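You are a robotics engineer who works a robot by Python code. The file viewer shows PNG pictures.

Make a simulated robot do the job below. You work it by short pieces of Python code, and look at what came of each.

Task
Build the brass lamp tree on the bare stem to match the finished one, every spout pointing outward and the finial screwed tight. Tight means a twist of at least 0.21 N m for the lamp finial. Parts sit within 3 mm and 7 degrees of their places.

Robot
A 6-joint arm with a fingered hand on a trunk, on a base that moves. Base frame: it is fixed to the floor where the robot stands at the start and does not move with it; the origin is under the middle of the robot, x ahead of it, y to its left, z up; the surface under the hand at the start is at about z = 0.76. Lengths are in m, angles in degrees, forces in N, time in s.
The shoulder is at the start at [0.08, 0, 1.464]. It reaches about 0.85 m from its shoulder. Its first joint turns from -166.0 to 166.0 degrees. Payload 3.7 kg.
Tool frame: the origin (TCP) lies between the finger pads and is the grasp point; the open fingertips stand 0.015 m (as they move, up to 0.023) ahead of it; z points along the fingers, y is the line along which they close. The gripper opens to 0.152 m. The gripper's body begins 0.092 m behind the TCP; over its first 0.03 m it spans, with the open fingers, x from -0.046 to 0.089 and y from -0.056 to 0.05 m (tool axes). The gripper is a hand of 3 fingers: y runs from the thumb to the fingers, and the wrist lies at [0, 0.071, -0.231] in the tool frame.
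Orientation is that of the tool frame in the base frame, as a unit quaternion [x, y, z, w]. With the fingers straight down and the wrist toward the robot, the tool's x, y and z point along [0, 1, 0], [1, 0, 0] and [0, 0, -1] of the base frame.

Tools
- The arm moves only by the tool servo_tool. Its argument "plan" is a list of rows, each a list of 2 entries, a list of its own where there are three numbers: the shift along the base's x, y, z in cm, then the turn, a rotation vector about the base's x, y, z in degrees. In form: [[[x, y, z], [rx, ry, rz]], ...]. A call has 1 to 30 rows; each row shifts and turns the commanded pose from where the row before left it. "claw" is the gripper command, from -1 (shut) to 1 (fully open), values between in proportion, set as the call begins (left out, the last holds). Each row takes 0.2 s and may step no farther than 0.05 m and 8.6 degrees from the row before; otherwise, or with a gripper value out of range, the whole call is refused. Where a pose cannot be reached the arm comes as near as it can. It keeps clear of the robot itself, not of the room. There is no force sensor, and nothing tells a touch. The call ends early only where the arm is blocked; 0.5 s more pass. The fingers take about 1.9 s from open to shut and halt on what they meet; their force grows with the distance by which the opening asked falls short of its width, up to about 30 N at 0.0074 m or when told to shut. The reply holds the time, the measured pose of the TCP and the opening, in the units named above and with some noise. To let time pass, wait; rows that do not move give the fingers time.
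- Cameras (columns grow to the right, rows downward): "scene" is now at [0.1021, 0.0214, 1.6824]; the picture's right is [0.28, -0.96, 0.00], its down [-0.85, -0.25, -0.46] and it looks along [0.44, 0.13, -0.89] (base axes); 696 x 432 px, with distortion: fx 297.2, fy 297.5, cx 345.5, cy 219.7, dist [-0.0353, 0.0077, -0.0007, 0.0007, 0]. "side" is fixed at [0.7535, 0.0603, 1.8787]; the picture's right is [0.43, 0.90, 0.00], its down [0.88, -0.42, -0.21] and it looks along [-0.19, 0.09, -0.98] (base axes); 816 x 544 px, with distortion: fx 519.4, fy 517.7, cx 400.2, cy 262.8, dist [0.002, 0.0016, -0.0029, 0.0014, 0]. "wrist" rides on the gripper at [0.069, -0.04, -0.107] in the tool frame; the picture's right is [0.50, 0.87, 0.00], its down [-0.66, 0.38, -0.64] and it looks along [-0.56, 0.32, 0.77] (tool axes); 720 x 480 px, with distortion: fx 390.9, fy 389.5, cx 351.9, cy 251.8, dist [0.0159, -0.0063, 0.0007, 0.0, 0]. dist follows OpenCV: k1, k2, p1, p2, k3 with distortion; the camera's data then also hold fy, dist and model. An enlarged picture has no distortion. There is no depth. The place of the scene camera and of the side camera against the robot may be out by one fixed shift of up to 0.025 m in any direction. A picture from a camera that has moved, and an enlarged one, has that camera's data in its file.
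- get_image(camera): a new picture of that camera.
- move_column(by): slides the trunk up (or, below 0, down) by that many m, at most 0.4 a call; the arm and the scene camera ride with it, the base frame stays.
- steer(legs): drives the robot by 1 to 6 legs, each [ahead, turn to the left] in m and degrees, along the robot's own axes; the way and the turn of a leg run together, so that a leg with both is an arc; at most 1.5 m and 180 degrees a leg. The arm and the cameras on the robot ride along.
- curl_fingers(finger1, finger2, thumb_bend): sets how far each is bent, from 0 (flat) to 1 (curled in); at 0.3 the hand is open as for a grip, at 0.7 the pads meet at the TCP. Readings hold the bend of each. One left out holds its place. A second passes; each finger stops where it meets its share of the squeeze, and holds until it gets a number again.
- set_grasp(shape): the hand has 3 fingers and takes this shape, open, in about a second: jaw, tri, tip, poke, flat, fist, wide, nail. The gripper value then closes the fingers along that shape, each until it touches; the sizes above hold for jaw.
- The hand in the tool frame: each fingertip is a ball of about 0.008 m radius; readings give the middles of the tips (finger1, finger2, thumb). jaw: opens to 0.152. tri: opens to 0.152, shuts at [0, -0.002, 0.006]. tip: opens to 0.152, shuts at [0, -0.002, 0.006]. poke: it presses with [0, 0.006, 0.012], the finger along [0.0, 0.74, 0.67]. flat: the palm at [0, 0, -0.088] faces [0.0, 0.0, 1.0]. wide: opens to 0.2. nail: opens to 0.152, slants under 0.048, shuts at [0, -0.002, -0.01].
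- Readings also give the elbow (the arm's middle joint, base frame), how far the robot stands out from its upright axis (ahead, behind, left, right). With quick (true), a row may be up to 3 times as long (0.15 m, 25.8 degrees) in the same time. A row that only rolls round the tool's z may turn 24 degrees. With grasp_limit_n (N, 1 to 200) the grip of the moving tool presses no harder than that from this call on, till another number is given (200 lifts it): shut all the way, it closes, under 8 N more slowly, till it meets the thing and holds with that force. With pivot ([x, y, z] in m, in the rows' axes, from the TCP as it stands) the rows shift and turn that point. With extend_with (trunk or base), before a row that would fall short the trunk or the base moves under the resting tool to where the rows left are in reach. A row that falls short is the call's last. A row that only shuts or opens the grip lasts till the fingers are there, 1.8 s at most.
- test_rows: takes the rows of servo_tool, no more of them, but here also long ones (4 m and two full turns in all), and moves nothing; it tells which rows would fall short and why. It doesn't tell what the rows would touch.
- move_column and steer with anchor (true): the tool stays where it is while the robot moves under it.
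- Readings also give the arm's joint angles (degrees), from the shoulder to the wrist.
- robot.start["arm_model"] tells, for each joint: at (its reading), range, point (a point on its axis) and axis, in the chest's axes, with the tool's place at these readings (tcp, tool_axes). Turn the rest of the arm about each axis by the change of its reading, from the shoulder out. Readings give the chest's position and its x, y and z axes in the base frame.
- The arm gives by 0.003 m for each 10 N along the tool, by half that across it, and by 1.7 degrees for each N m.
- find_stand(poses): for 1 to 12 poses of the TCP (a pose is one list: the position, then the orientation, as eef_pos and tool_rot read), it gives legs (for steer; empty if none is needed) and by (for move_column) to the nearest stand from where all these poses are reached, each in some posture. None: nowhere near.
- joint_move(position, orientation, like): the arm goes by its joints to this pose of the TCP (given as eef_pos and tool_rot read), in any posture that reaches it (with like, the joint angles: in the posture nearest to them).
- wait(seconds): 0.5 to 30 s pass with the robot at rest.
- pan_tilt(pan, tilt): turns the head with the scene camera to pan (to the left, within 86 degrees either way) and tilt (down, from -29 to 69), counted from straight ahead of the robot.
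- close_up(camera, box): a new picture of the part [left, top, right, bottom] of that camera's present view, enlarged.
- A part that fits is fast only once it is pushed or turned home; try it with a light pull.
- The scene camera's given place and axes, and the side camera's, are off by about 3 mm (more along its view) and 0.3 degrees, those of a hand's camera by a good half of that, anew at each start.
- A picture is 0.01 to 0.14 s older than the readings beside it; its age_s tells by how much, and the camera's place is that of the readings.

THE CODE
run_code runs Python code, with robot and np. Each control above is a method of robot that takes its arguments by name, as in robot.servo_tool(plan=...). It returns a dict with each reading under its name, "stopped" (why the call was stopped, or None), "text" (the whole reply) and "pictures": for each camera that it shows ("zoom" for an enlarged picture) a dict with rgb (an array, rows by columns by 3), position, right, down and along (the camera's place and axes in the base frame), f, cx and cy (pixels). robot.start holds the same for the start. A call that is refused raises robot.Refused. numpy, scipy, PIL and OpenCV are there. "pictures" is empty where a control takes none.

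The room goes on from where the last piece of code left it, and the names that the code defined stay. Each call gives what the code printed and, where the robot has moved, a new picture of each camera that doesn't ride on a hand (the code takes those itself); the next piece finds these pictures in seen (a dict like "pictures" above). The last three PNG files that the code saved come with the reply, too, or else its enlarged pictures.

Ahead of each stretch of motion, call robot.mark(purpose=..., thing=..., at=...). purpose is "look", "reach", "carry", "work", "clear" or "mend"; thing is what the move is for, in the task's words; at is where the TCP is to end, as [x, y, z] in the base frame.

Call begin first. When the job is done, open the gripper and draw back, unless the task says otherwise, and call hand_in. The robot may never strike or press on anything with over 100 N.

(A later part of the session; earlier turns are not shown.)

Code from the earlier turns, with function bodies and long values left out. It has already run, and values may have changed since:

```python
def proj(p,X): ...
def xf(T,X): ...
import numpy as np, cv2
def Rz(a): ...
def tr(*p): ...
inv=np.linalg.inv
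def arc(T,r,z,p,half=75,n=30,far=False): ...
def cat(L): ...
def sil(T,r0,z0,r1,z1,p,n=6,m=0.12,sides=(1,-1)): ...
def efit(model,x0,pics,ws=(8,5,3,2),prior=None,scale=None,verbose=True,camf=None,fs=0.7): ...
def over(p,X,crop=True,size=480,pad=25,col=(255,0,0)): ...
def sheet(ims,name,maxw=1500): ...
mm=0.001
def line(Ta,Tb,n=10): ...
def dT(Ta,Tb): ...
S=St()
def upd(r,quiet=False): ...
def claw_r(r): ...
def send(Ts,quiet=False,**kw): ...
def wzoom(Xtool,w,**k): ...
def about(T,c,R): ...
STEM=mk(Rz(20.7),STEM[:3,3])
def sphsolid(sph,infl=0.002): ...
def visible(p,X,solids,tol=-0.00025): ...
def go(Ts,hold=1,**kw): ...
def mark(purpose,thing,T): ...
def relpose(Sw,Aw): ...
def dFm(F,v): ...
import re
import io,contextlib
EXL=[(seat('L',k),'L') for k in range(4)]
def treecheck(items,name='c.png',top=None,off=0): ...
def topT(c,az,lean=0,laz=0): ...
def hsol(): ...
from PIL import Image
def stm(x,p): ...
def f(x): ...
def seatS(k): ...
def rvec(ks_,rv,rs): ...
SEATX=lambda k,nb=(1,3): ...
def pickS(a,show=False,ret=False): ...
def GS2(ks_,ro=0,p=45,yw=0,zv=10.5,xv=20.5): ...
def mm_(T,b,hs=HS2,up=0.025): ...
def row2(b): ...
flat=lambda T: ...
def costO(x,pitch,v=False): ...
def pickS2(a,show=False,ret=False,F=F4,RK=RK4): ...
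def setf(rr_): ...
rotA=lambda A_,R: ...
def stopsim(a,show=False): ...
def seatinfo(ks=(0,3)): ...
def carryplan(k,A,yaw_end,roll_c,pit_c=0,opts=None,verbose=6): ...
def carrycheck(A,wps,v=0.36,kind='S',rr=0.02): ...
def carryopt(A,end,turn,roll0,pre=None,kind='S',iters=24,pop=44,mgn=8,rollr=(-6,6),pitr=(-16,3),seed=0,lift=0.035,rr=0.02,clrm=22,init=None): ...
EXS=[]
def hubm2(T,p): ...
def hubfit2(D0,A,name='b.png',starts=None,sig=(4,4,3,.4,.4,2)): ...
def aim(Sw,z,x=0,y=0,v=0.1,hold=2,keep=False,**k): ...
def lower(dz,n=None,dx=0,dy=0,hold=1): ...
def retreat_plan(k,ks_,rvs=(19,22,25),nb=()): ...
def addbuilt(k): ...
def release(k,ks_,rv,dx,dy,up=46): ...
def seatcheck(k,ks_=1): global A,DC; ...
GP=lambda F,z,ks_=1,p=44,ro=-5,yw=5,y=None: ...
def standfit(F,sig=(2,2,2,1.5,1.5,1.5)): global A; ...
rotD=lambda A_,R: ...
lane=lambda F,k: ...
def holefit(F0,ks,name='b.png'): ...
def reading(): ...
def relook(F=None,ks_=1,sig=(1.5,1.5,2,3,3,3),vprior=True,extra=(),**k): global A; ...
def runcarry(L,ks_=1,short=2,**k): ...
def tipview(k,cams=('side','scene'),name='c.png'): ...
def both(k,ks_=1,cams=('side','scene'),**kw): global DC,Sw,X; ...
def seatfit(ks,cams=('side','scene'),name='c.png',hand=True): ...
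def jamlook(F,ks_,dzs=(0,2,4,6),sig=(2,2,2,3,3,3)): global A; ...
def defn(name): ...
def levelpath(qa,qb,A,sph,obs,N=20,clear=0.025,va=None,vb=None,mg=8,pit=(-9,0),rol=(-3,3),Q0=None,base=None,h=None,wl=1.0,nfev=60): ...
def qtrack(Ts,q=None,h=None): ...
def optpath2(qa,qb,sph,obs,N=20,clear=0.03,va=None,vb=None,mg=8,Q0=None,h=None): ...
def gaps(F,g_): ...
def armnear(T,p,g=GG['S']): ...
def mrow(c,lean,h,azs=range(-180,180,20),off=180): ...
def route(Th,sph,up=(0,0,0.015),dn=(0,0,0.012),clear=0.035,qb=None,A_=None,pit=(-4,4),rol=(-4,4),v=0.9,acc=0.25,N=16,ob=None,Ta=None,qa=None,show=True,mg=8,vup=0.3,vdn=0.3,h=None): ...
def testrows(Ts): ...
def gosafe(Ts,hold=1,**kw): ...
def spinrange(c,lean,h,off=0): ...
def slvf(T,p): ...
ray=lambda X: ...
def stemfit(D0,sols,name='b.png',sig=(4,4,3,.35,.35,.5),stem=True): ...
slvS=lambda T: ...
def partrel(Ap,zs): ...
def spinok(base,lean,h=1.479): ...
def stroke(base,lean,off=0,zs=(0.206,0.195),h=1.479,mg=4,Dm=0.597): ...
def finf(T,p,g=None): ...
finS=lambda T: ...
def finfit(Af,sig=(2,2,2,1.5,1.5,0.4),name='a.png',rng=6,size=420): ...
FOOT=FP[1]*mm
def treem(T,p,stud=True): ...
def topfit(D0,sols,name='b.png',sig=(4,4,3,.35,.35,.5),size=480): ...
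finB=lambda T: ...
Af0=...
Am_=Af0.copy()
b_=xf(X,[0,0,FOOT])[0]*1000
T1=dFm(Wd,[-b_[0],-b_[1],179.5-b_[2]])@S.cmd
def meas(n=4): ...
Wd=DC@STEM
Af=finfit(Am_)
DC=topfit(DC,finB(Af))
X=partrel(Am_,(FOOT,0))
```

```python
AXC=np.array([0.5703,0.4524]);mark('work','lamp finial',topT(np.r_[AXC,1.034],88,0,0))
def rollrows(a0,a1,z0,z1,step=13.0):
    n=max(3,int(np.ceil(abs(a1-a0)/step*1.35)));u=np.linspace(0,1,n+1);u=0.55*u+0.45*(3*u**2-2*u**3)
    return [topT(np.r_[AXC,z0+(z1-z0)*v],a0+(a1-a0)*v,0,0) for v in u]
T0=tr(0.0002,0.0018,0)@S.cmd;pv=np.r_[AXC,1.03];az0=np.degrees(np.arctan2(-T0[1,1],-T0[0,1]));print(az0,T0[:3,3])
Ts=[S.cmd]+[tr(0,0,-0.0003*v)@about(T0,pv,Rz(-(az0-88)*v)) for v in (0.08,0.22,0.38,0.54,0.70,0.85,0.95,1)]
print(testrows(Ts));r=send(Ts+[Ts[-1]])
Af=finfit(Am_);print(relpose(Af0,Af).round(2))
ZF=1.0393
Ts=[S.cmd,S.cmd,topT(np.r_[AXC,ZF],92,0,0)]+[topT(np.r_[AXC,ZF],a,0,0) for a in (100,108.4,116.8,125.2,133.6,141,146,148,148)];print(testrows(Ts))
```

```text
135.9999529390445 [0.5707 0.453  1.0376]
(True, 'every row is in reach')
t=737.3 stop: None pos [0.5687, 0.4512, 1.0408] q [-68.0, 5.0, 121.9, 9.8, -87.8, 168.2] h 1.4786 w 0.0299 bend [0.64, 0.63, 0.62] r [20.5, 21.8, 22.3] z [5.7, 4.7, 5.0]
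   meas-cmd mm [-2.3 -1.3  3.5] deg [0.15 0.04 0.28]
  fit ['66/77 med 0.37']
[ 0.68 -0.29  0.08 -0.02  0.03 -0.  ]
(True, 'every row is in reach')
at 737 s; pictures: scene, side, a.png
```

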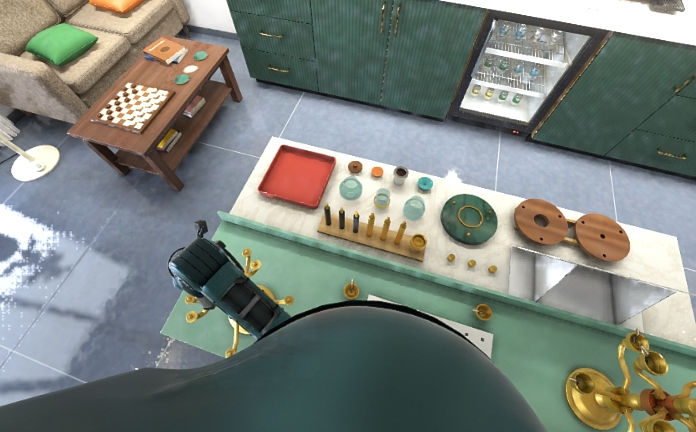

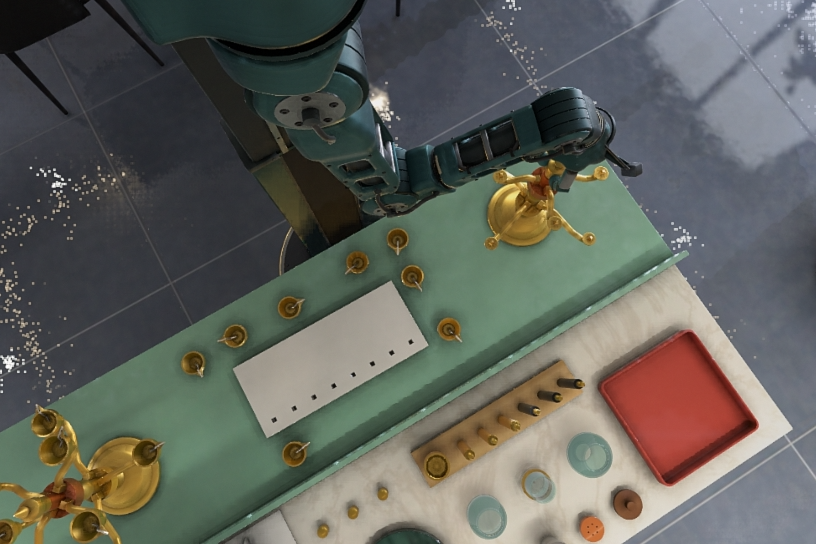

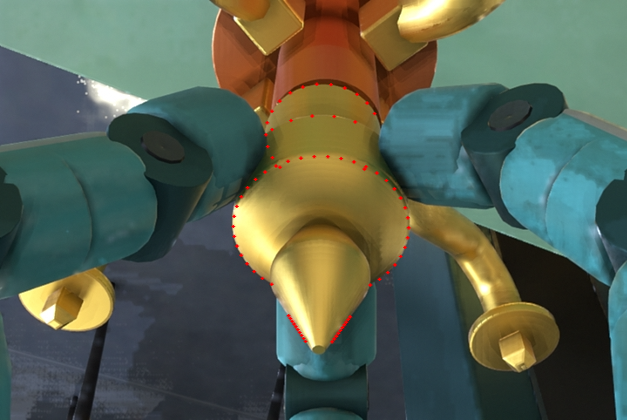

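```python
r=send(Ts,claw=claw_r(0.0285))
def gapfit(h0,name='a.png',size=420):
    global DC
    w=robot.get_image(camera='wrist')['pictures']['wrist'];T0=inv(S.cmd)@DC@STEM
    zz=wzoom(xf(T0,np.array([[-.017,-.017,0.2],[.017,.017,0.2],[-.017,.017,0.2],[.017,-.017,0.2],[0.013,0,0.15],[0,.013,0.15],[-.013,0,.15],[0,-.013,.15],[0,0,0.235]])),w)
    def m(x,p):
        T=T0@tr(*(x[:3]*mm));F=T@tr(x[4]*mm,x[5]*mm,x[3]*mm-FOOT);return cat([arc(T,12.45*mm,0.165,p,100,24),sil(T,12.45*mm,0.163,12.45*mm,0.143,p,8),finf(F,p)])
    bst=None
    for d in (0,1.2,-1.2):
        F=T0@tr(0,0,(h0+d)*mm-FOOT);x=np.array([0,0,0,h0+d,0,0.]);k_=visible(zz,m(x,zz)[0],[hsol()]+finS(F)+[sphsolid(np.c_[xf(F,[[0,0,0.026],[0,0,.031]]),[0.0058,.0035]],0.0)]);k_[-20:]=True;b=io.StringIO()
        with contextlib.redirect_stdout(b): x,sd=efit(lambda x,p:tuple(a[k_] for a in m(x,p)),x,[zz],ws=(10,6,3,2),prior=[2,2,1,4,0.03,0.03])
        n=re.findall(r'(\d+)/(\d+) med ([\d.]+)',b.getvalue())[0];sc=int(n[0])/int(n[1])-0.15*float(n[2])
        if bst is None or sc>bst[0]: bst=(sc,x,sd,k_,n)
    _,x,sd,k_,n=bst;F=T0@tr(*(x[:3]*mm))@tr(0,0,x[3]*mm-FOOT);S.im=over(zz,m(x,zz)[0][k_],crop=False,size=size);S.raw=zz
    if name: sheet([S.im],name)
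    print('foot %.2f'%x[3],'shift',x[:3].round(2),n,'finial in tool',(F[:3,3]*1000).round(2));DC=DC@STEM@tr(*(x[:3]*mm))@inv(STEM);return x[3]
DC=topfit(tr(.0024,.0019,-.003),finB(Af));hF=gapfit(170.5,size=600)
```

```text
t=740.8 stop: None pos [0.5684, 0.4501, 1.042] q [-59.8, 13.0, 111.3, 43.4, -111.3, 118.2] h 1.4780 w 0.041 bend [0.59, 0.59, 0.59] r [29.5, 29.0, 29.2] z [6.0, 5.6, 6.0]
   meas-cmd mm [-1.9 -2.3  2.7] deg [ 0.14  0.21 -0.  ]
0.82 ('125', '146', '0.34') top shift [ 3.03  2.83 -4.63] [ 0.62 -0.44  0.  ] sd [0.05 0.07 0.19 0.1  0.09 0.5 ]
foot 168.29 shift [0.96 0.71 1.85] ('81', '129', '0.51') finial in tool [ 2.9  -0.17  6.65]
at 741 s; pictures: scene, side, b.png, a.png
```

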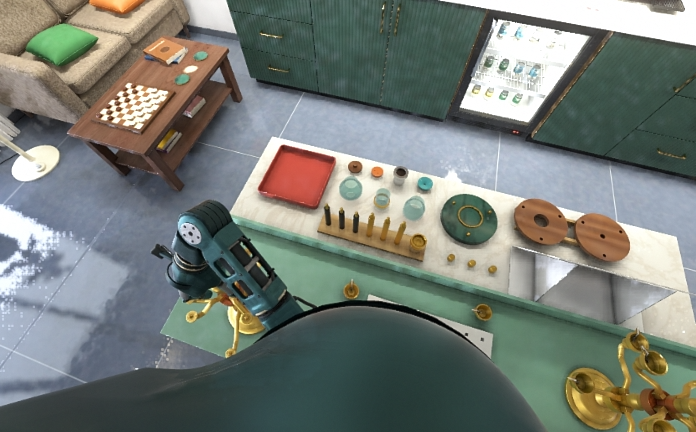

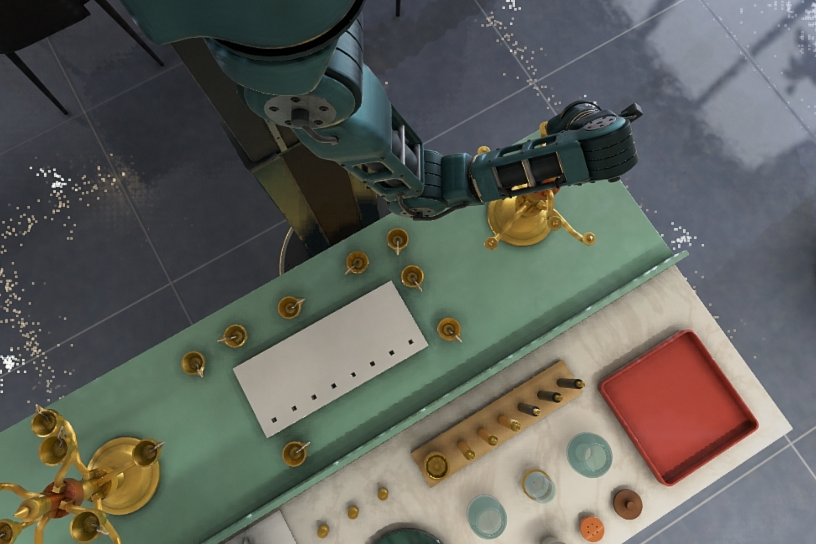

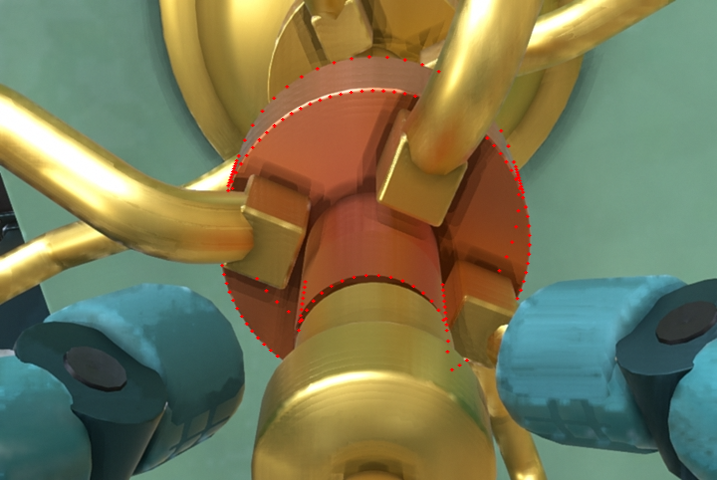

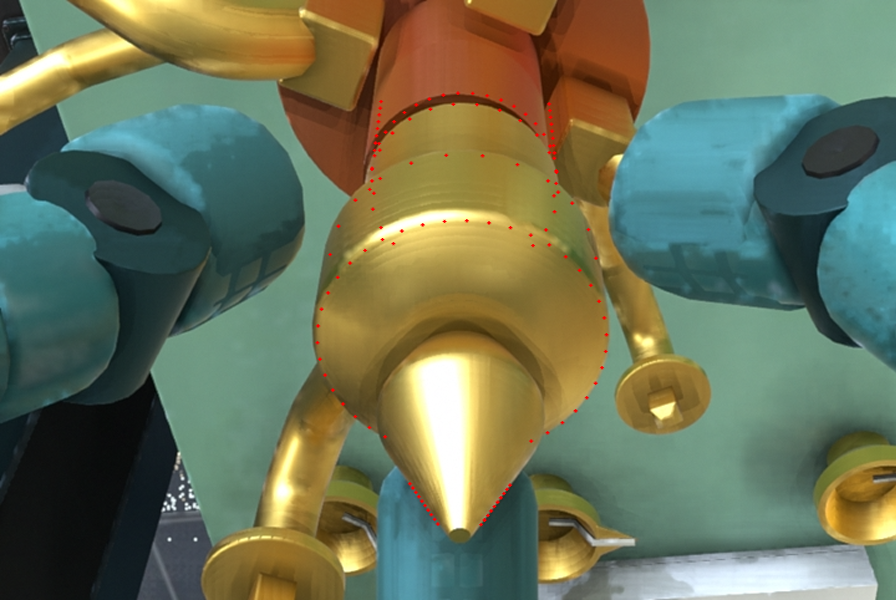

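```python
AXC=np.array([0.5707,0.4531]);ZF=1.0368
def rr_(a0,a1,z,n=6):
    u=np.linspace(0,1,n+1);u=0.5*u+0.5*(3*u**2-2*u**3);return [topT(np.r_[AXC,z],a0+(a1-a0)*v,0,0) for v in u]
def turn(a0=148,a1=87,n=6,**kw):
    r=send([S.cmd,S.cmd]+rr_(a0,a1,S.cmd[2,3],n)[1:],quiet=True,claw=-1,**kw);a,b=dT(S.cmd,S.T)
    print('  t %.0f'%r['time'] if 'time' in r else '','dev',(a*1000).round(1),b.round(2),'r',(S.rt*1000).round(1),r['stopped']);return r
def back(z,a0=87,a1=148):
    T1=topT(np.r_[AXC,z],a0,0,0);return send([S.cmd,S.cmd]+rr_(a0,a1,S.cmd[2,3],5)[1:]+[topT(np.r_[AXC,z],a1,0,0)],quiet=True,claw=claw_r(0.0285))
send([S.cmd,topT(np.r_[AXC,ZF],148,0,0)],quiet=True);print(testrows(rr_(148,87,ZF)))
for i in range(6):
    r=turn()
    if r['stopped']: break
    ZF-=0.0002;r=back(ZF)
    if r['stopped']: break
    if i in (2,5): hF=gapfit(hF,size=500)
```

```text
(True, 'every row is in reach')
 dev [-3.6 -1.6  2.8] [ 0.23  0.11 -0.21] r [21.9 19.5 22.9] None
 dev [-2.7 -2.7  0.8] [0.   0.11 0.02] r [22.4 20.3 23. ] None
 dev [-3.2 -2.3  3.5] [ 0.34 -0.12  0.02] r [21.6 20.5 23. ] None
foot 167.29 shift [ 0.22 -0.97  1.49] ('86', '129', '0.73') finial in tool [1.67 0.77 3.06]
 dev [-1.8  0.   2. ] [ 0.46 -0.01  0.14] r [21.4 21.4 21.2] None
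 dev [-2.4 -3.4  1.6] [ 0.23 -0.12 -0.21] r [22.3 20.5 22.8] None
 dev [-2.2 -1.6  2.7] [ 0.46  0.22 -0.21] r [21.4 21.1 21.7] None
foot 165.37 shift [-1.42 -0.24 -0.45] ('85', '128', '0.58') finial in tool [0.42 0.1  4.84]
at 770 s; pictures: scene, side, a.png
```

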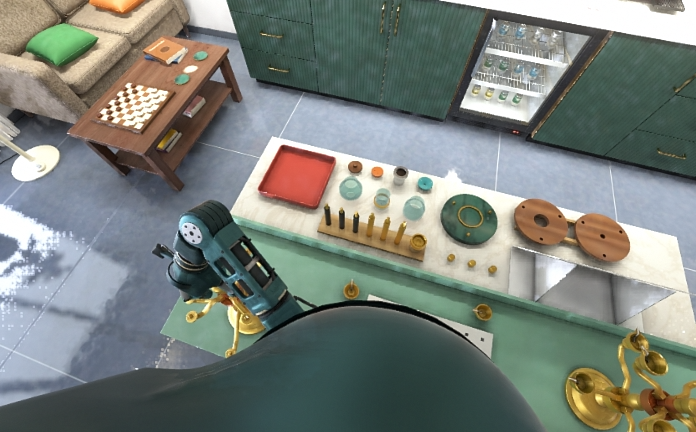

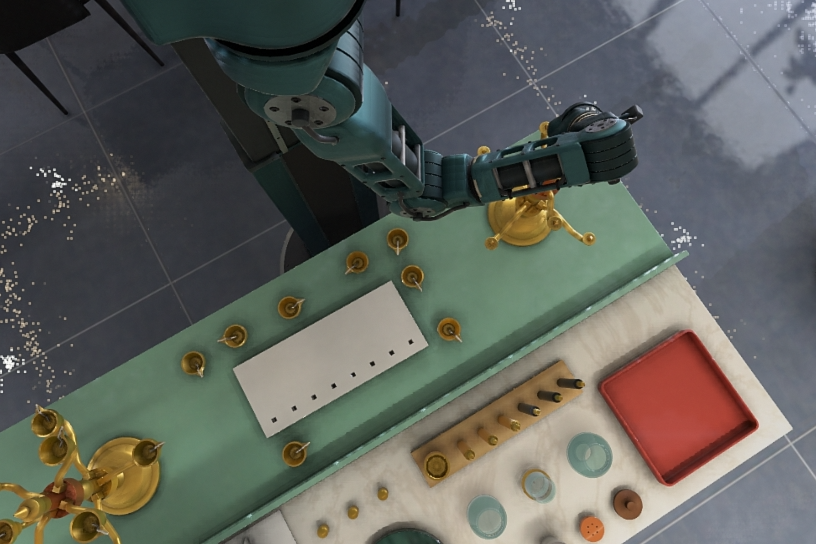

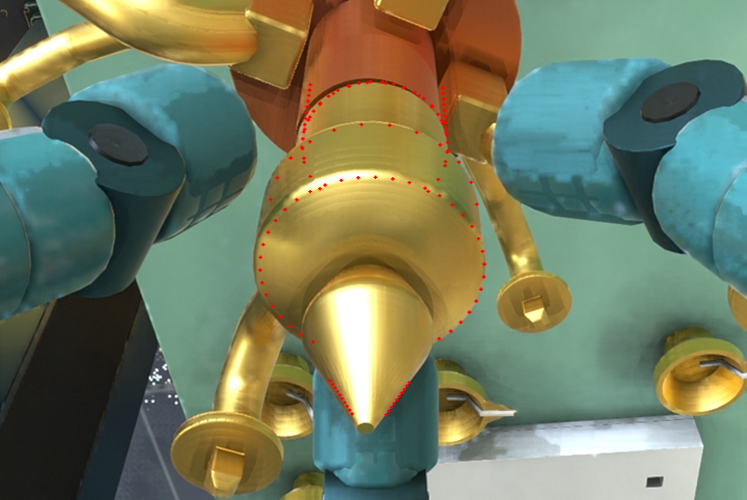

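```python
def jointpic():
    w=robot.get_image(camera='wrist')['pictures']['wrist'];T0=inv(S.cmd)@DC@STEM
    return wzoom(xf(T0,np.array([[-.013,0,0.166],[.013,0,0.166],[0,.013,0.166],[0,-.013,0.166]])),w)
zj=jointpic();JP=[zj['rgb']];Image.fromarray(zj['rgb']).save('c.png')
```

```text
at 770 s; pictures: c.png
```

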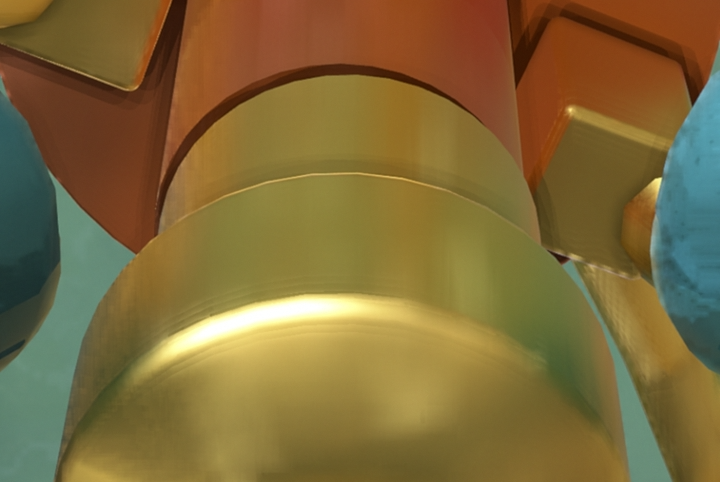

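```python
def gappx(z):
    im=z['rgb'].astype(float);T0=inv(S.cmd)@DC@STEM;u=proj(z,arc(T0,12.45*mm,0.165,z,20,5)[0]);x0,y0=int(u[2,0]),int(u[2,1]);o=[]
    for dx in (-60,0,60):
        col=im[max(0,y0-45):y0+50,x0+dx-6:x0+dx+7].mean(1);g=col[:,1];red=col[:,0]
        yb=np.argmax(np.diff(g));seg_=red[:yb];ya=np.argmin(np.diff(seg_)) if len(seg_)>3 else yb
        ref=np.median(red[max(0,ya-8):max(1,ya-2)]);o.append((int(yb-ya),int(ref-red[ya:yb+1].min())))
    return o
print(gappx(zj))
for i in range(5):
    r=turn()
    if r['stopped']: break
    tw=dT(S.cmd,S.T)[1][2]
    ZF-=0.0002;r=back(ZF);zj=jointpic();JP.append(zj['rgb']);print(gappx(zj))
    if r['stopped'] or tw>0.6: break
sheet([j[20:260,120:600] for j in JP],'c.png',maxw=1450)
```

```text
[(12, 77), (10, 71), (5, 76)]
 dev [-2.7 -1.7  1.6] [ 0.23 -0.01  0.02] r [22.5 20.9 21.5] None
[(11, 79), (8, 77), (6, 71)]
 dev [-2.1 -1.4  2.7] [ 0.12  0.34 -0.09] r [21.4 21.  21.5] None
[(10, 81), (8, 80), (4, 75)]
 dev [-2.4 -2.9  2. ] [ 0.   -0.    0.02] r [21.5 20.7 22. ] None
[(9, 86), (6, 82), (4, 56)]
 dev [-4.2 -1.9  1.9] [0.35 0.33 0.02] r [21.6 20.8 22.7] None
[(9, 80), (6, 83), (3, 60)]
 dev [-2.5 -0.8  1.9] [0.12 0.11 0.02] r [21.9 20.7 21.6] None
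[(5, 85), (2, 69), (6, 10)]
at 795 s; pictures: scene, side, c.png
```

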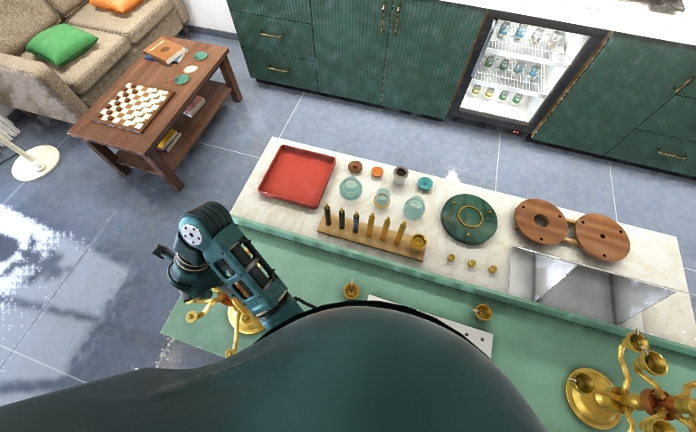

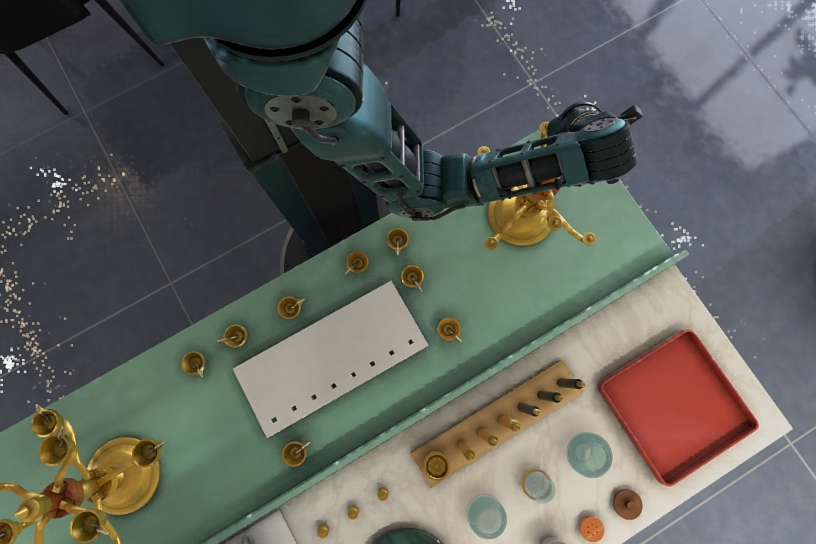

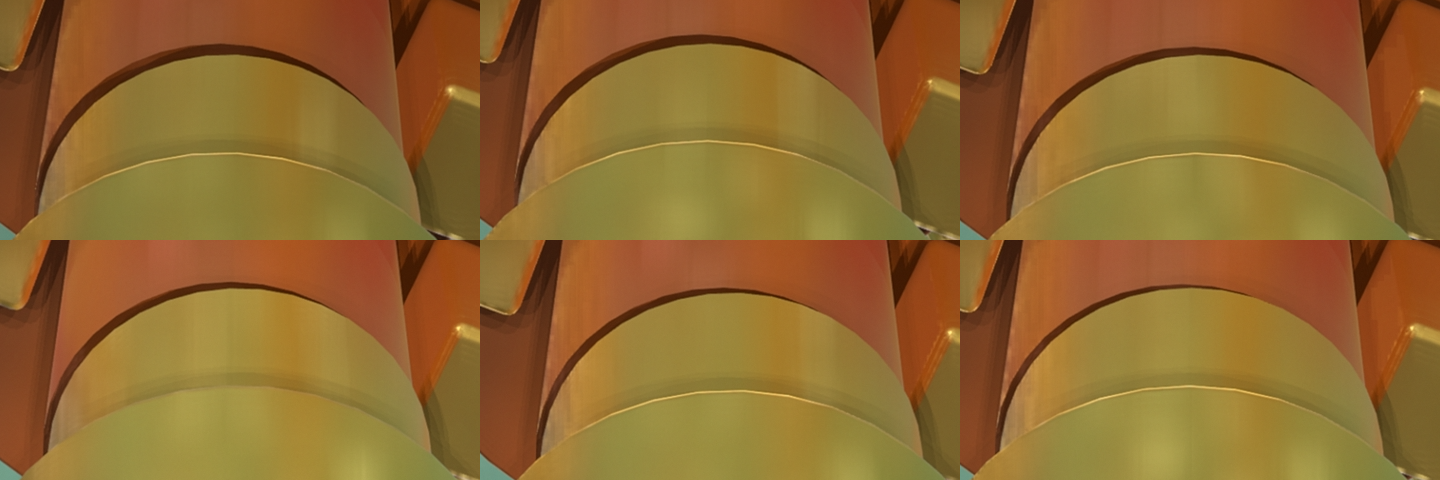

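```python
JP=[];held=False
for i in range(7):
    r=turn()
    if r['stopped']: break
    tw=dT(S.cmd,S.T)[1][2]
    if tw>0.5: held=True;print('twist',tw,S.q);break
    ZF-=0.0002;r=back(ZF);zj=jointpic();JP.append(zj['rgb']);print(gappx(zj))
    if r['stopped']: break
if JP: sheet([j[20:260,120:600] for j in JP],'c.png',maxw=1450)
```

```text
dev [-3.2 -1.   2.4] [-0.12 -0.11 -0.21] r [22.2 21.1 21.8] None
[(5, 74), (2, 62), (2, 8)]
 dev [-3.2 -0.7  1.5] [ 0.23 -0.01 -0.21] r [22.  20.5 22. ] None
[(3, 64), (2, 32), (4, 8)]
 dev [-1.7 -1.3  2. ] [ 0.35  0.11 -0.21] r [22.1 21.1 22.6] None
[(4, 37), (2, 5), (3, 8)]
 dev [-2.5 -0.1  0.7] [ 0.23 -0.01 -0.09] r [22.  19.6 21. ] None
[(3, 13), (2, 5), (3, 8)]
 dev [-3.8 -1.8  1.5] [ 0.24  0.34 -0.21] r [22.2 20.4 22.2] None
[(8, 6), (2, 6), (5, 8)]
 dev [-1.8 -0.7  2.2] [ 0.24  0.34 -0.44] r [21.6 19.7 20.8] None
[(3, 6), (14, 11), (4, 7)]
 dev [-3.6 -2.   1.6] [ 0.   -0.   -0.09] r [22.1 20.3 22. ] None
[(3, 4), (2, 6), (3, 7)]
at 829 s; pictures: scene, side, c.png
```

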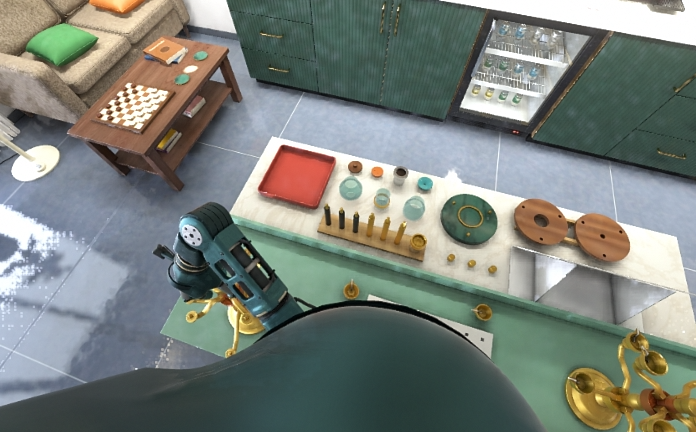

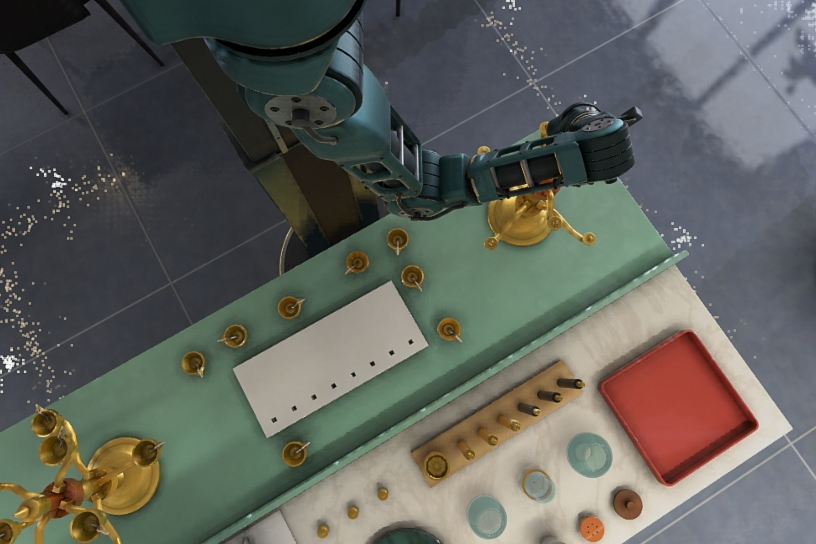

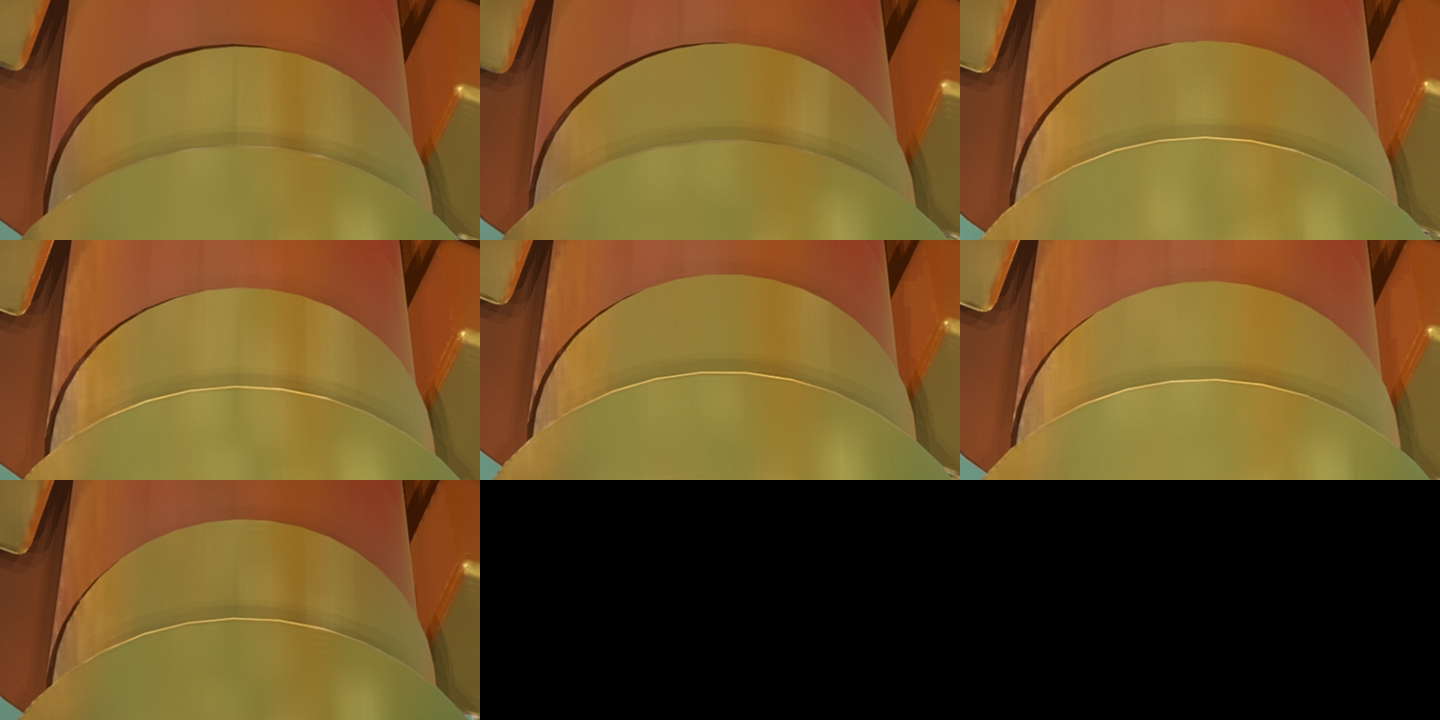

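```python
def crescent(im):
    im=im.astype(float)[20:260,150:400];g=im[...,1];br=(g>0.75*im[...,0])&(g>70);n=0
    for x in range(g.shape[1]):
        ys=np.where(br[:,x])[0]
        if len(ys)==0: continue
        y=ys[0];col=im[max(0,y-16):y,x,0]
        if len(col)>10: n+=np.clip((np.median(col[:4])-col[4:]-15)/50,0,1).sum()
    return int(n)
print([crescent(j) for j in JP]);JP=JP[-1:]
for i in range(6):
    r=turn()
    if r['stopped']: break
    tw=dT(S.cmd,S.T)[1][2]
    if tw>0.35: held=True;print('twist',tw,S.q);break
    ZF-=0.0002;r=back(ZF);zj=jointpic();JP.append(zj['rgb']);print(crescent(zj['rgb']))
    if r['stopped']: break
sheet([j[20:260,120:600] for j in JP],'c.png',maxw=1450)
```

```text
[792, 617, 267, 175, 88, 22, 6]
 dev [-2.  -2.3  2.2] [-0.11  0.23 -0.09] r [21.5 21.  21.5] None
0
 dev [-2.1 -2.6  2. ] [ 0.12  0.23 -0.21] r [21.1 20.5 22.4] None
6
 dev [-3.3 -2.3  2.1] [ 0.23 -0.01 -0.32] r [22.  19.2 22.8] None
8
 dev [-2.3 -1.   1.4] [ 0.36  0.45 -0.21] r [21.9 20.2 22.1] None
5
 dev [-3.  -0.1  2.1] [ 0.35  0.33 -0.44] r [23.  19.9 21.1] None
27
 dev [-4.  -0.9  3.2] [ 0.47  0.33 -0.32] r [21.8 20.  22.3] None
4
at 858 s; pictures: scene, side, c.png
```

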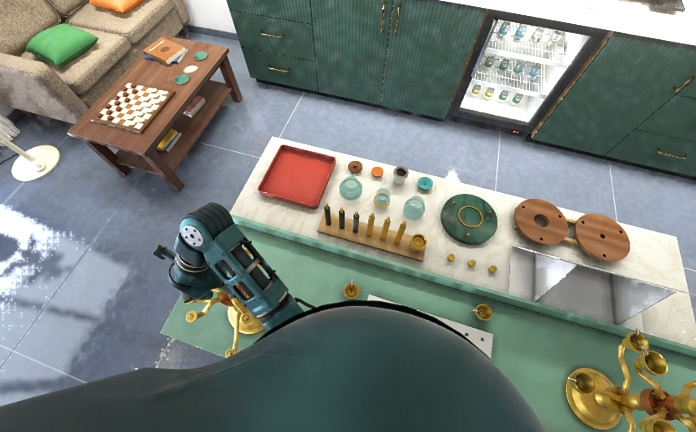

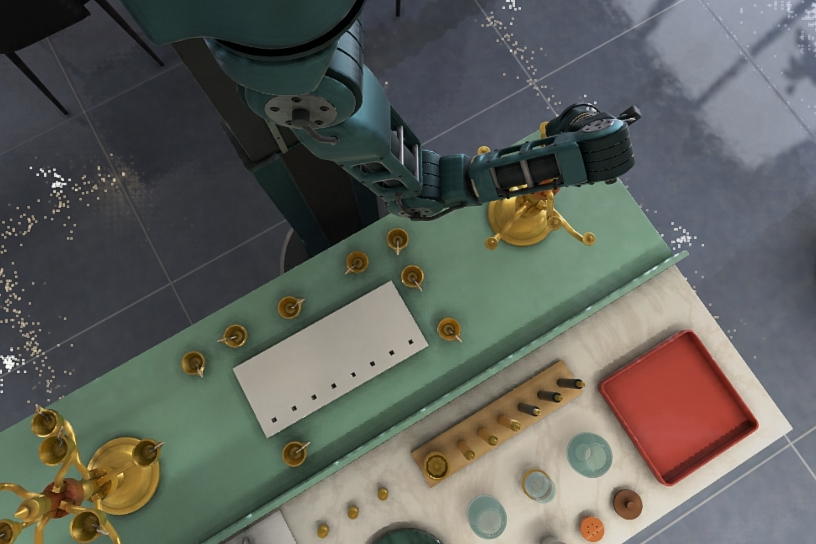

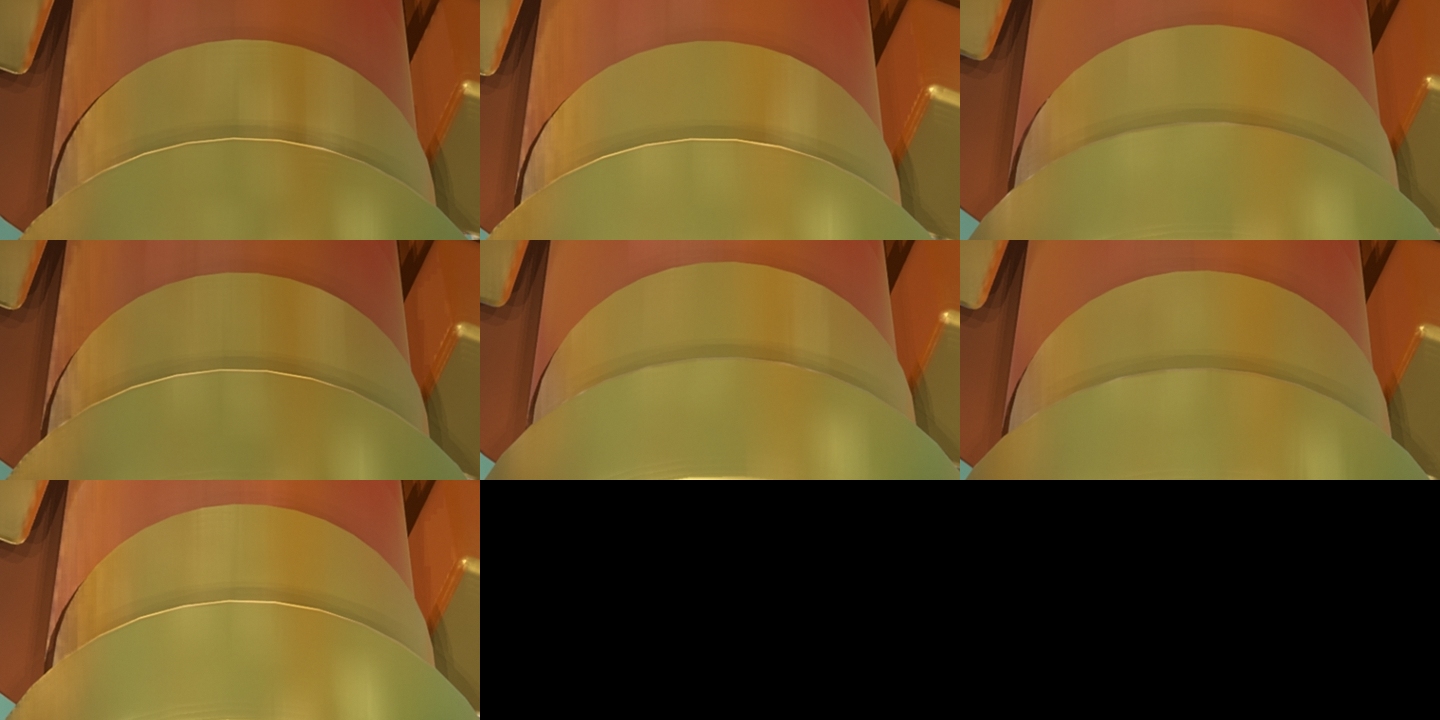

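```python
r=turn();print(S.q,r['text'][:600])
zj=jointpic();Image.fromarray(zj['rgb']).save('c.png')
```

```text
dev [-4.6 -2.9  2.7] [0.23 0.11 0.25] r [23.2 19.7 22.5] None
[-68.6   4.3 121.1   8.7 -86.2 169.1] clock: 860.6
eef_pos: [0.5661, 0.4502, 1.0347]
tool_rot: [1.0, -0.024, -0.001, -0.002]
width: 0.0294
shape: jaw
bend: [0.63, 0.65, 0.62]
fingertips: [[0.0205, 0.0108, 0.0053], [-0.0172, 0.0096, 0.0045], [0.0, -0.0225, 0.0054]]
joint angles: [-68.6, 4.3, 0.0, 121.1, 8.7, -86.2, 169.1]
elbow: [0.5005, 0.1554, 1.1426]
joints allow a turn about the tool's z of: [0.0, -70.0]
trunk travel left (down, up): [-0.839, 0.001]
robot x, y, heading: [0.4025, 0.0869, 5.2]
stands out: [0.296, 0.268, 0.413, 0.304]
chest position: [0.4028, 0.0898, 1.4789]
chest axes: [[0.9957, 0.0922, 0.0011], [-0.0922, 0.9957,
at 861 s; pictures: scene, side, c.png
```

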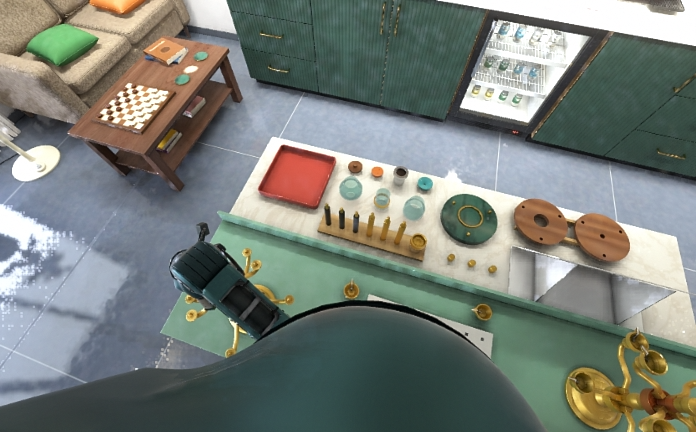

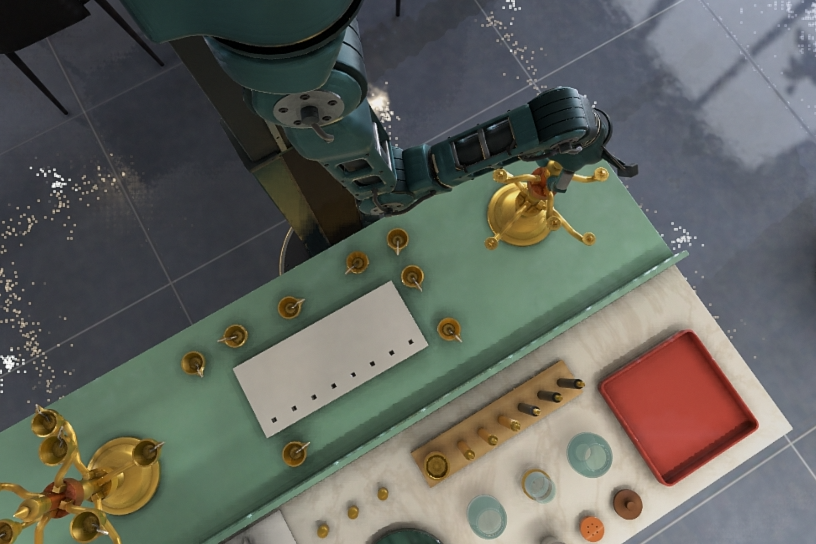

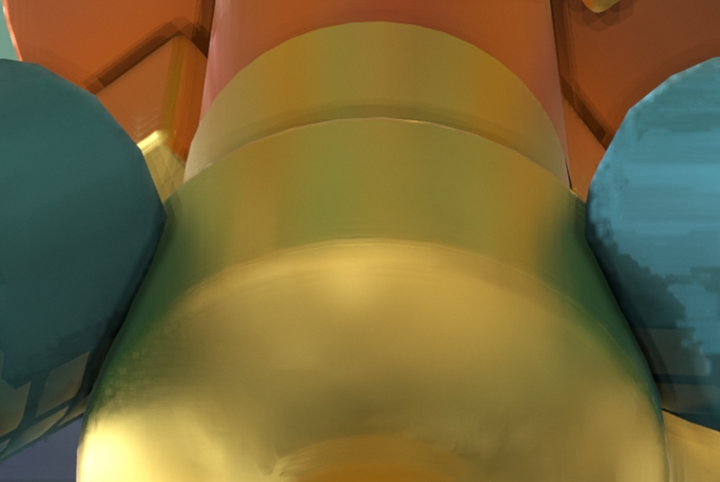

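```python
treecheck(EXS+EXL,'b.png')
r=back(ZF);JP=[];TW=[]
send([S.cmd,S.cmd],quiet=True,claw=-1,grasp_limit_n=20)
def bandpic():
    w=robot.get_image(camera='wrist')['pictures']['wrist'];return wzoom(np.array([[0.012,-0.007,0.010],[0.012,-0.007,0.02]]),w)['rgb']
az=148;JP.append(bandpic());TW.append(dT(S.cmd,S.T)[1][2])
for d in (6,6,6,6):
    r=send(rr_(az,az-d,S.cmd[2,3],1)+[topT(np.r_[AXC,S.cmd[2,3]],az-d,0,0)],quiet=True);az-=d;TW.append(dT(S.cmd,S.T)[1][2]);JP.append(bandpic())
print(np.round(TW,2),S.rt*1000)
sheet([j[60:330,100:620] for j in JP],'c.png',maxw=1600)
```

```text
S 65 disc off (radial, tangential) [ 0.02 -0.58] ray [0.43 0.39]
S -25 disc off (radial, tangential) [-0.43 -0.88] ray [-0.26  0.31]
S -115 disc off (radial, tangential) [-0.04 -0.77] ray [-0.19 -0.39]
S 155 disc off (radial, tangential) [-10.29   0.66] ray [ 0.51 -0.31]
L 21 disc off (radial, tangential) [0.5 1.9] ray [0.09 0.44]
L 111 disc off (radial, tangential) [-2.    6.89] ray [0.58 0.05]
L -159 disc off (radial, tangential) [-0.25  8.02] ray [ 0.18 -0.44]
L -69 disc off (radial, tangential) [1.88 2.65] ray [-0.31 -0.05]
[-0.26  0.05  0.26  0.35  0.55] [22.1653 19.4833 21.006 ]
at 867 s; pictures: scene, side, b.png, c.png
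```

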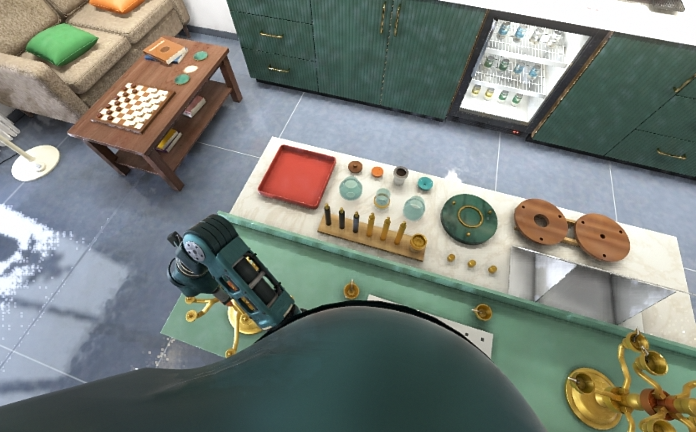

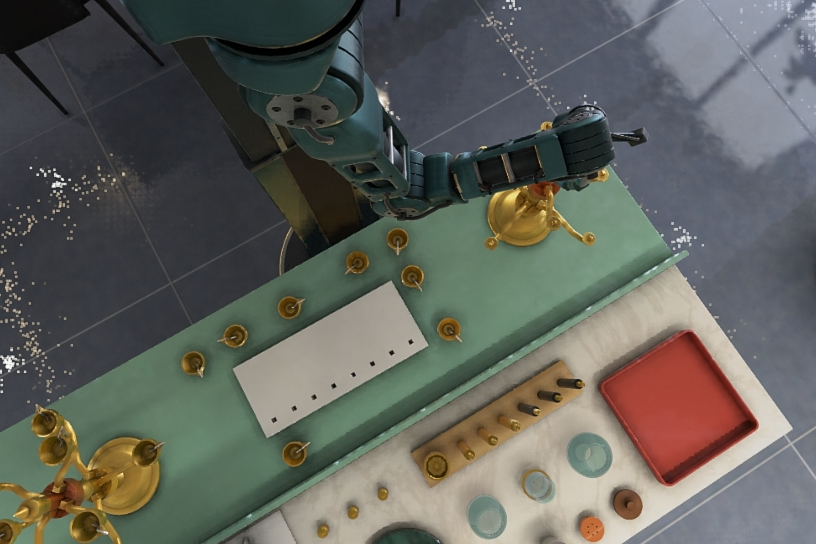

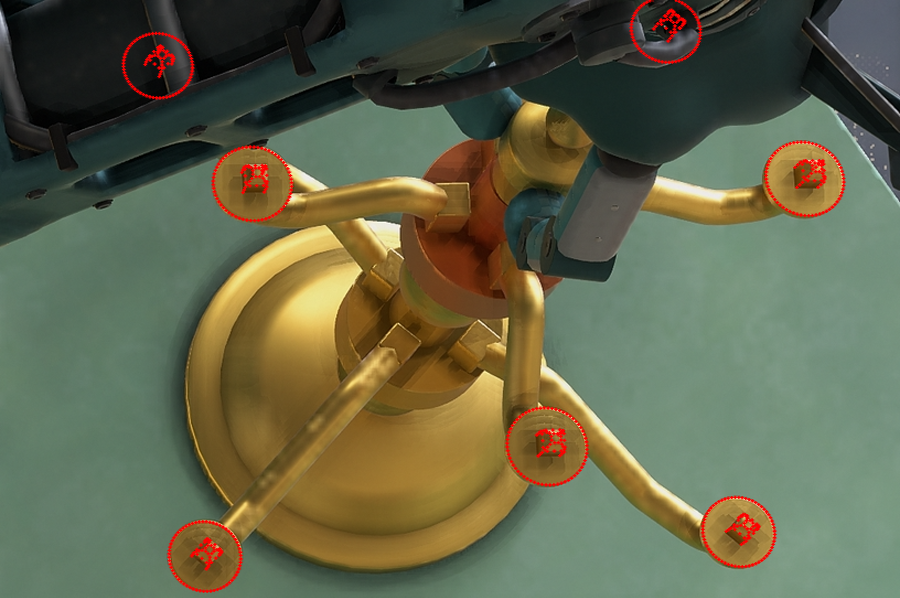

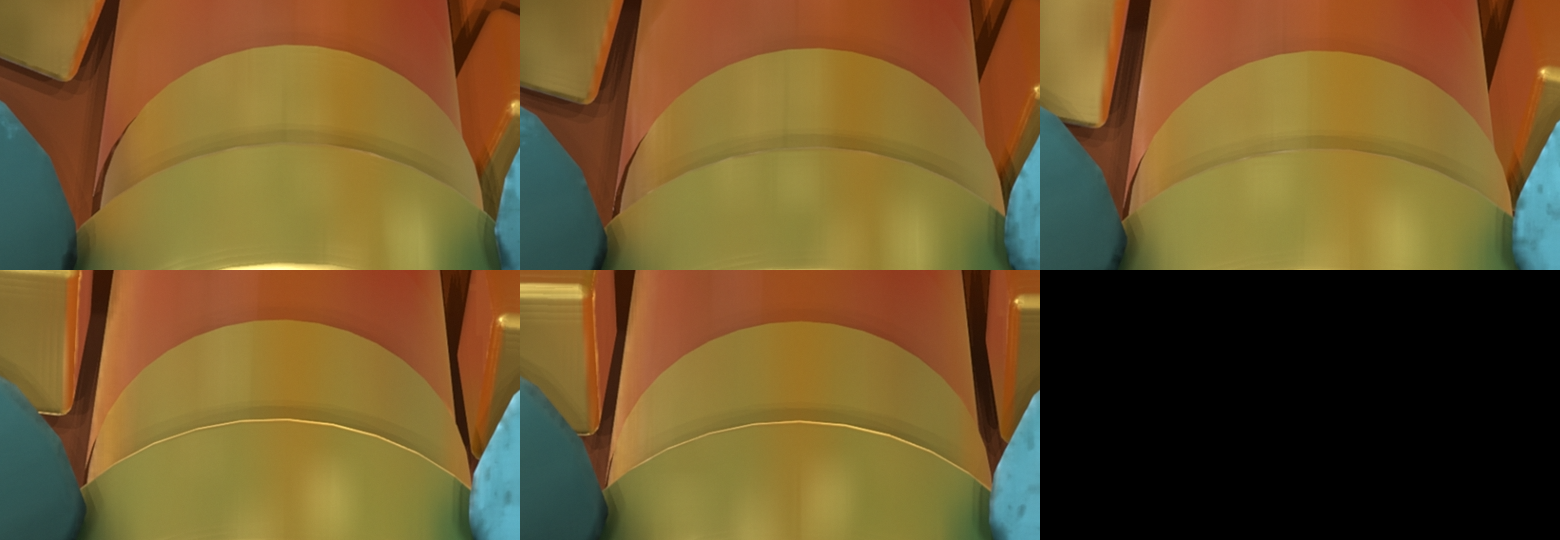

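```python
TW=[];JP=[]
for d in (9,9):
    r=send(rr_(az,az-d,S.cmd[2,3],2)+[topT(np.r_[AXC,S.cmd[2,3]],az-d,0,0)],quiet=True);az-=d;TW.append(dT(S.cmd,S.T)[1][2]);JP.append(bandpic());qL=S.q.copy()
print(np.round(TW,2),S.rt*1000,S.q)
def yawwrist():
    w=robot.get_image(camera='wrist')['pictures']['wrist'];return w['rgb']
W1=yawwrist()
mark('clear','lamp finial',tr(0,0,0.055)@S.cmd)
r=send([S.cmd,S.cmd,S.cmd],claw=claw_r(0.031));print('unloaded',dT(S.cmd,S.T)[1].round(2),S.q-qL)
W2=yawwrist();sheet([W1,W2],'c.png',maxw=1500)
treecheck(EXS+EXL,'b.png')
```

```text
[0.77 0.91] [22.1653 19.4833 22.102 ] [-64.3   5.8 119.3  23.1 -90.8 150.3]
t=870.3 stop: None pos [0.5696, 0.4507, 1.0337] q [-64.3, 5.7, 119.3, 22.4, -90.6, 151.2] h 1.4789 w 0.0466 bend [0.58, 0.58, 0.57] r [30.4, 30.8, 31.9] z [6.6, 6.2, 6.0]
   meas-cmd mm [-1.1 -2.4  1.7] deg [ 0.21  0.15 -0.37]
unloaded [ 0.21  0.15 -0.37] [ 0.  -0.1  0.  -0.7  0.2  0.9]
S 65 disc off (radial, tangential) [ 0.02 -0.63] ray [0.43 0.39]
S -25 disc off (radial, tangential) [ 0.12 -1.18] ray [-0.26  0.31]
S -115 disc off (radial, tangential) [-7.77  9.47] ray [-0.19 -0.39]
S 155 disc off (radial, tangential) [ 8.68 -0.15] ray [ 0.51 -0.31]
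L 21 disc off (radial, tangential) [0.52 1.84] ray [0.09 0.44]
L 111 disc off (radial, tangential) [11.45 -2.95] ray [0.58 0.05]
L -159 disc off (radial, tangential) [ 0.23 -6.72] ray [ 0.18 -0.44]
L -69 disc off (radial, tangential) [1.93 2.66] ray [-0.31 -0.05]
at 870 s; pictures: scene, side, c.png, b.png
```

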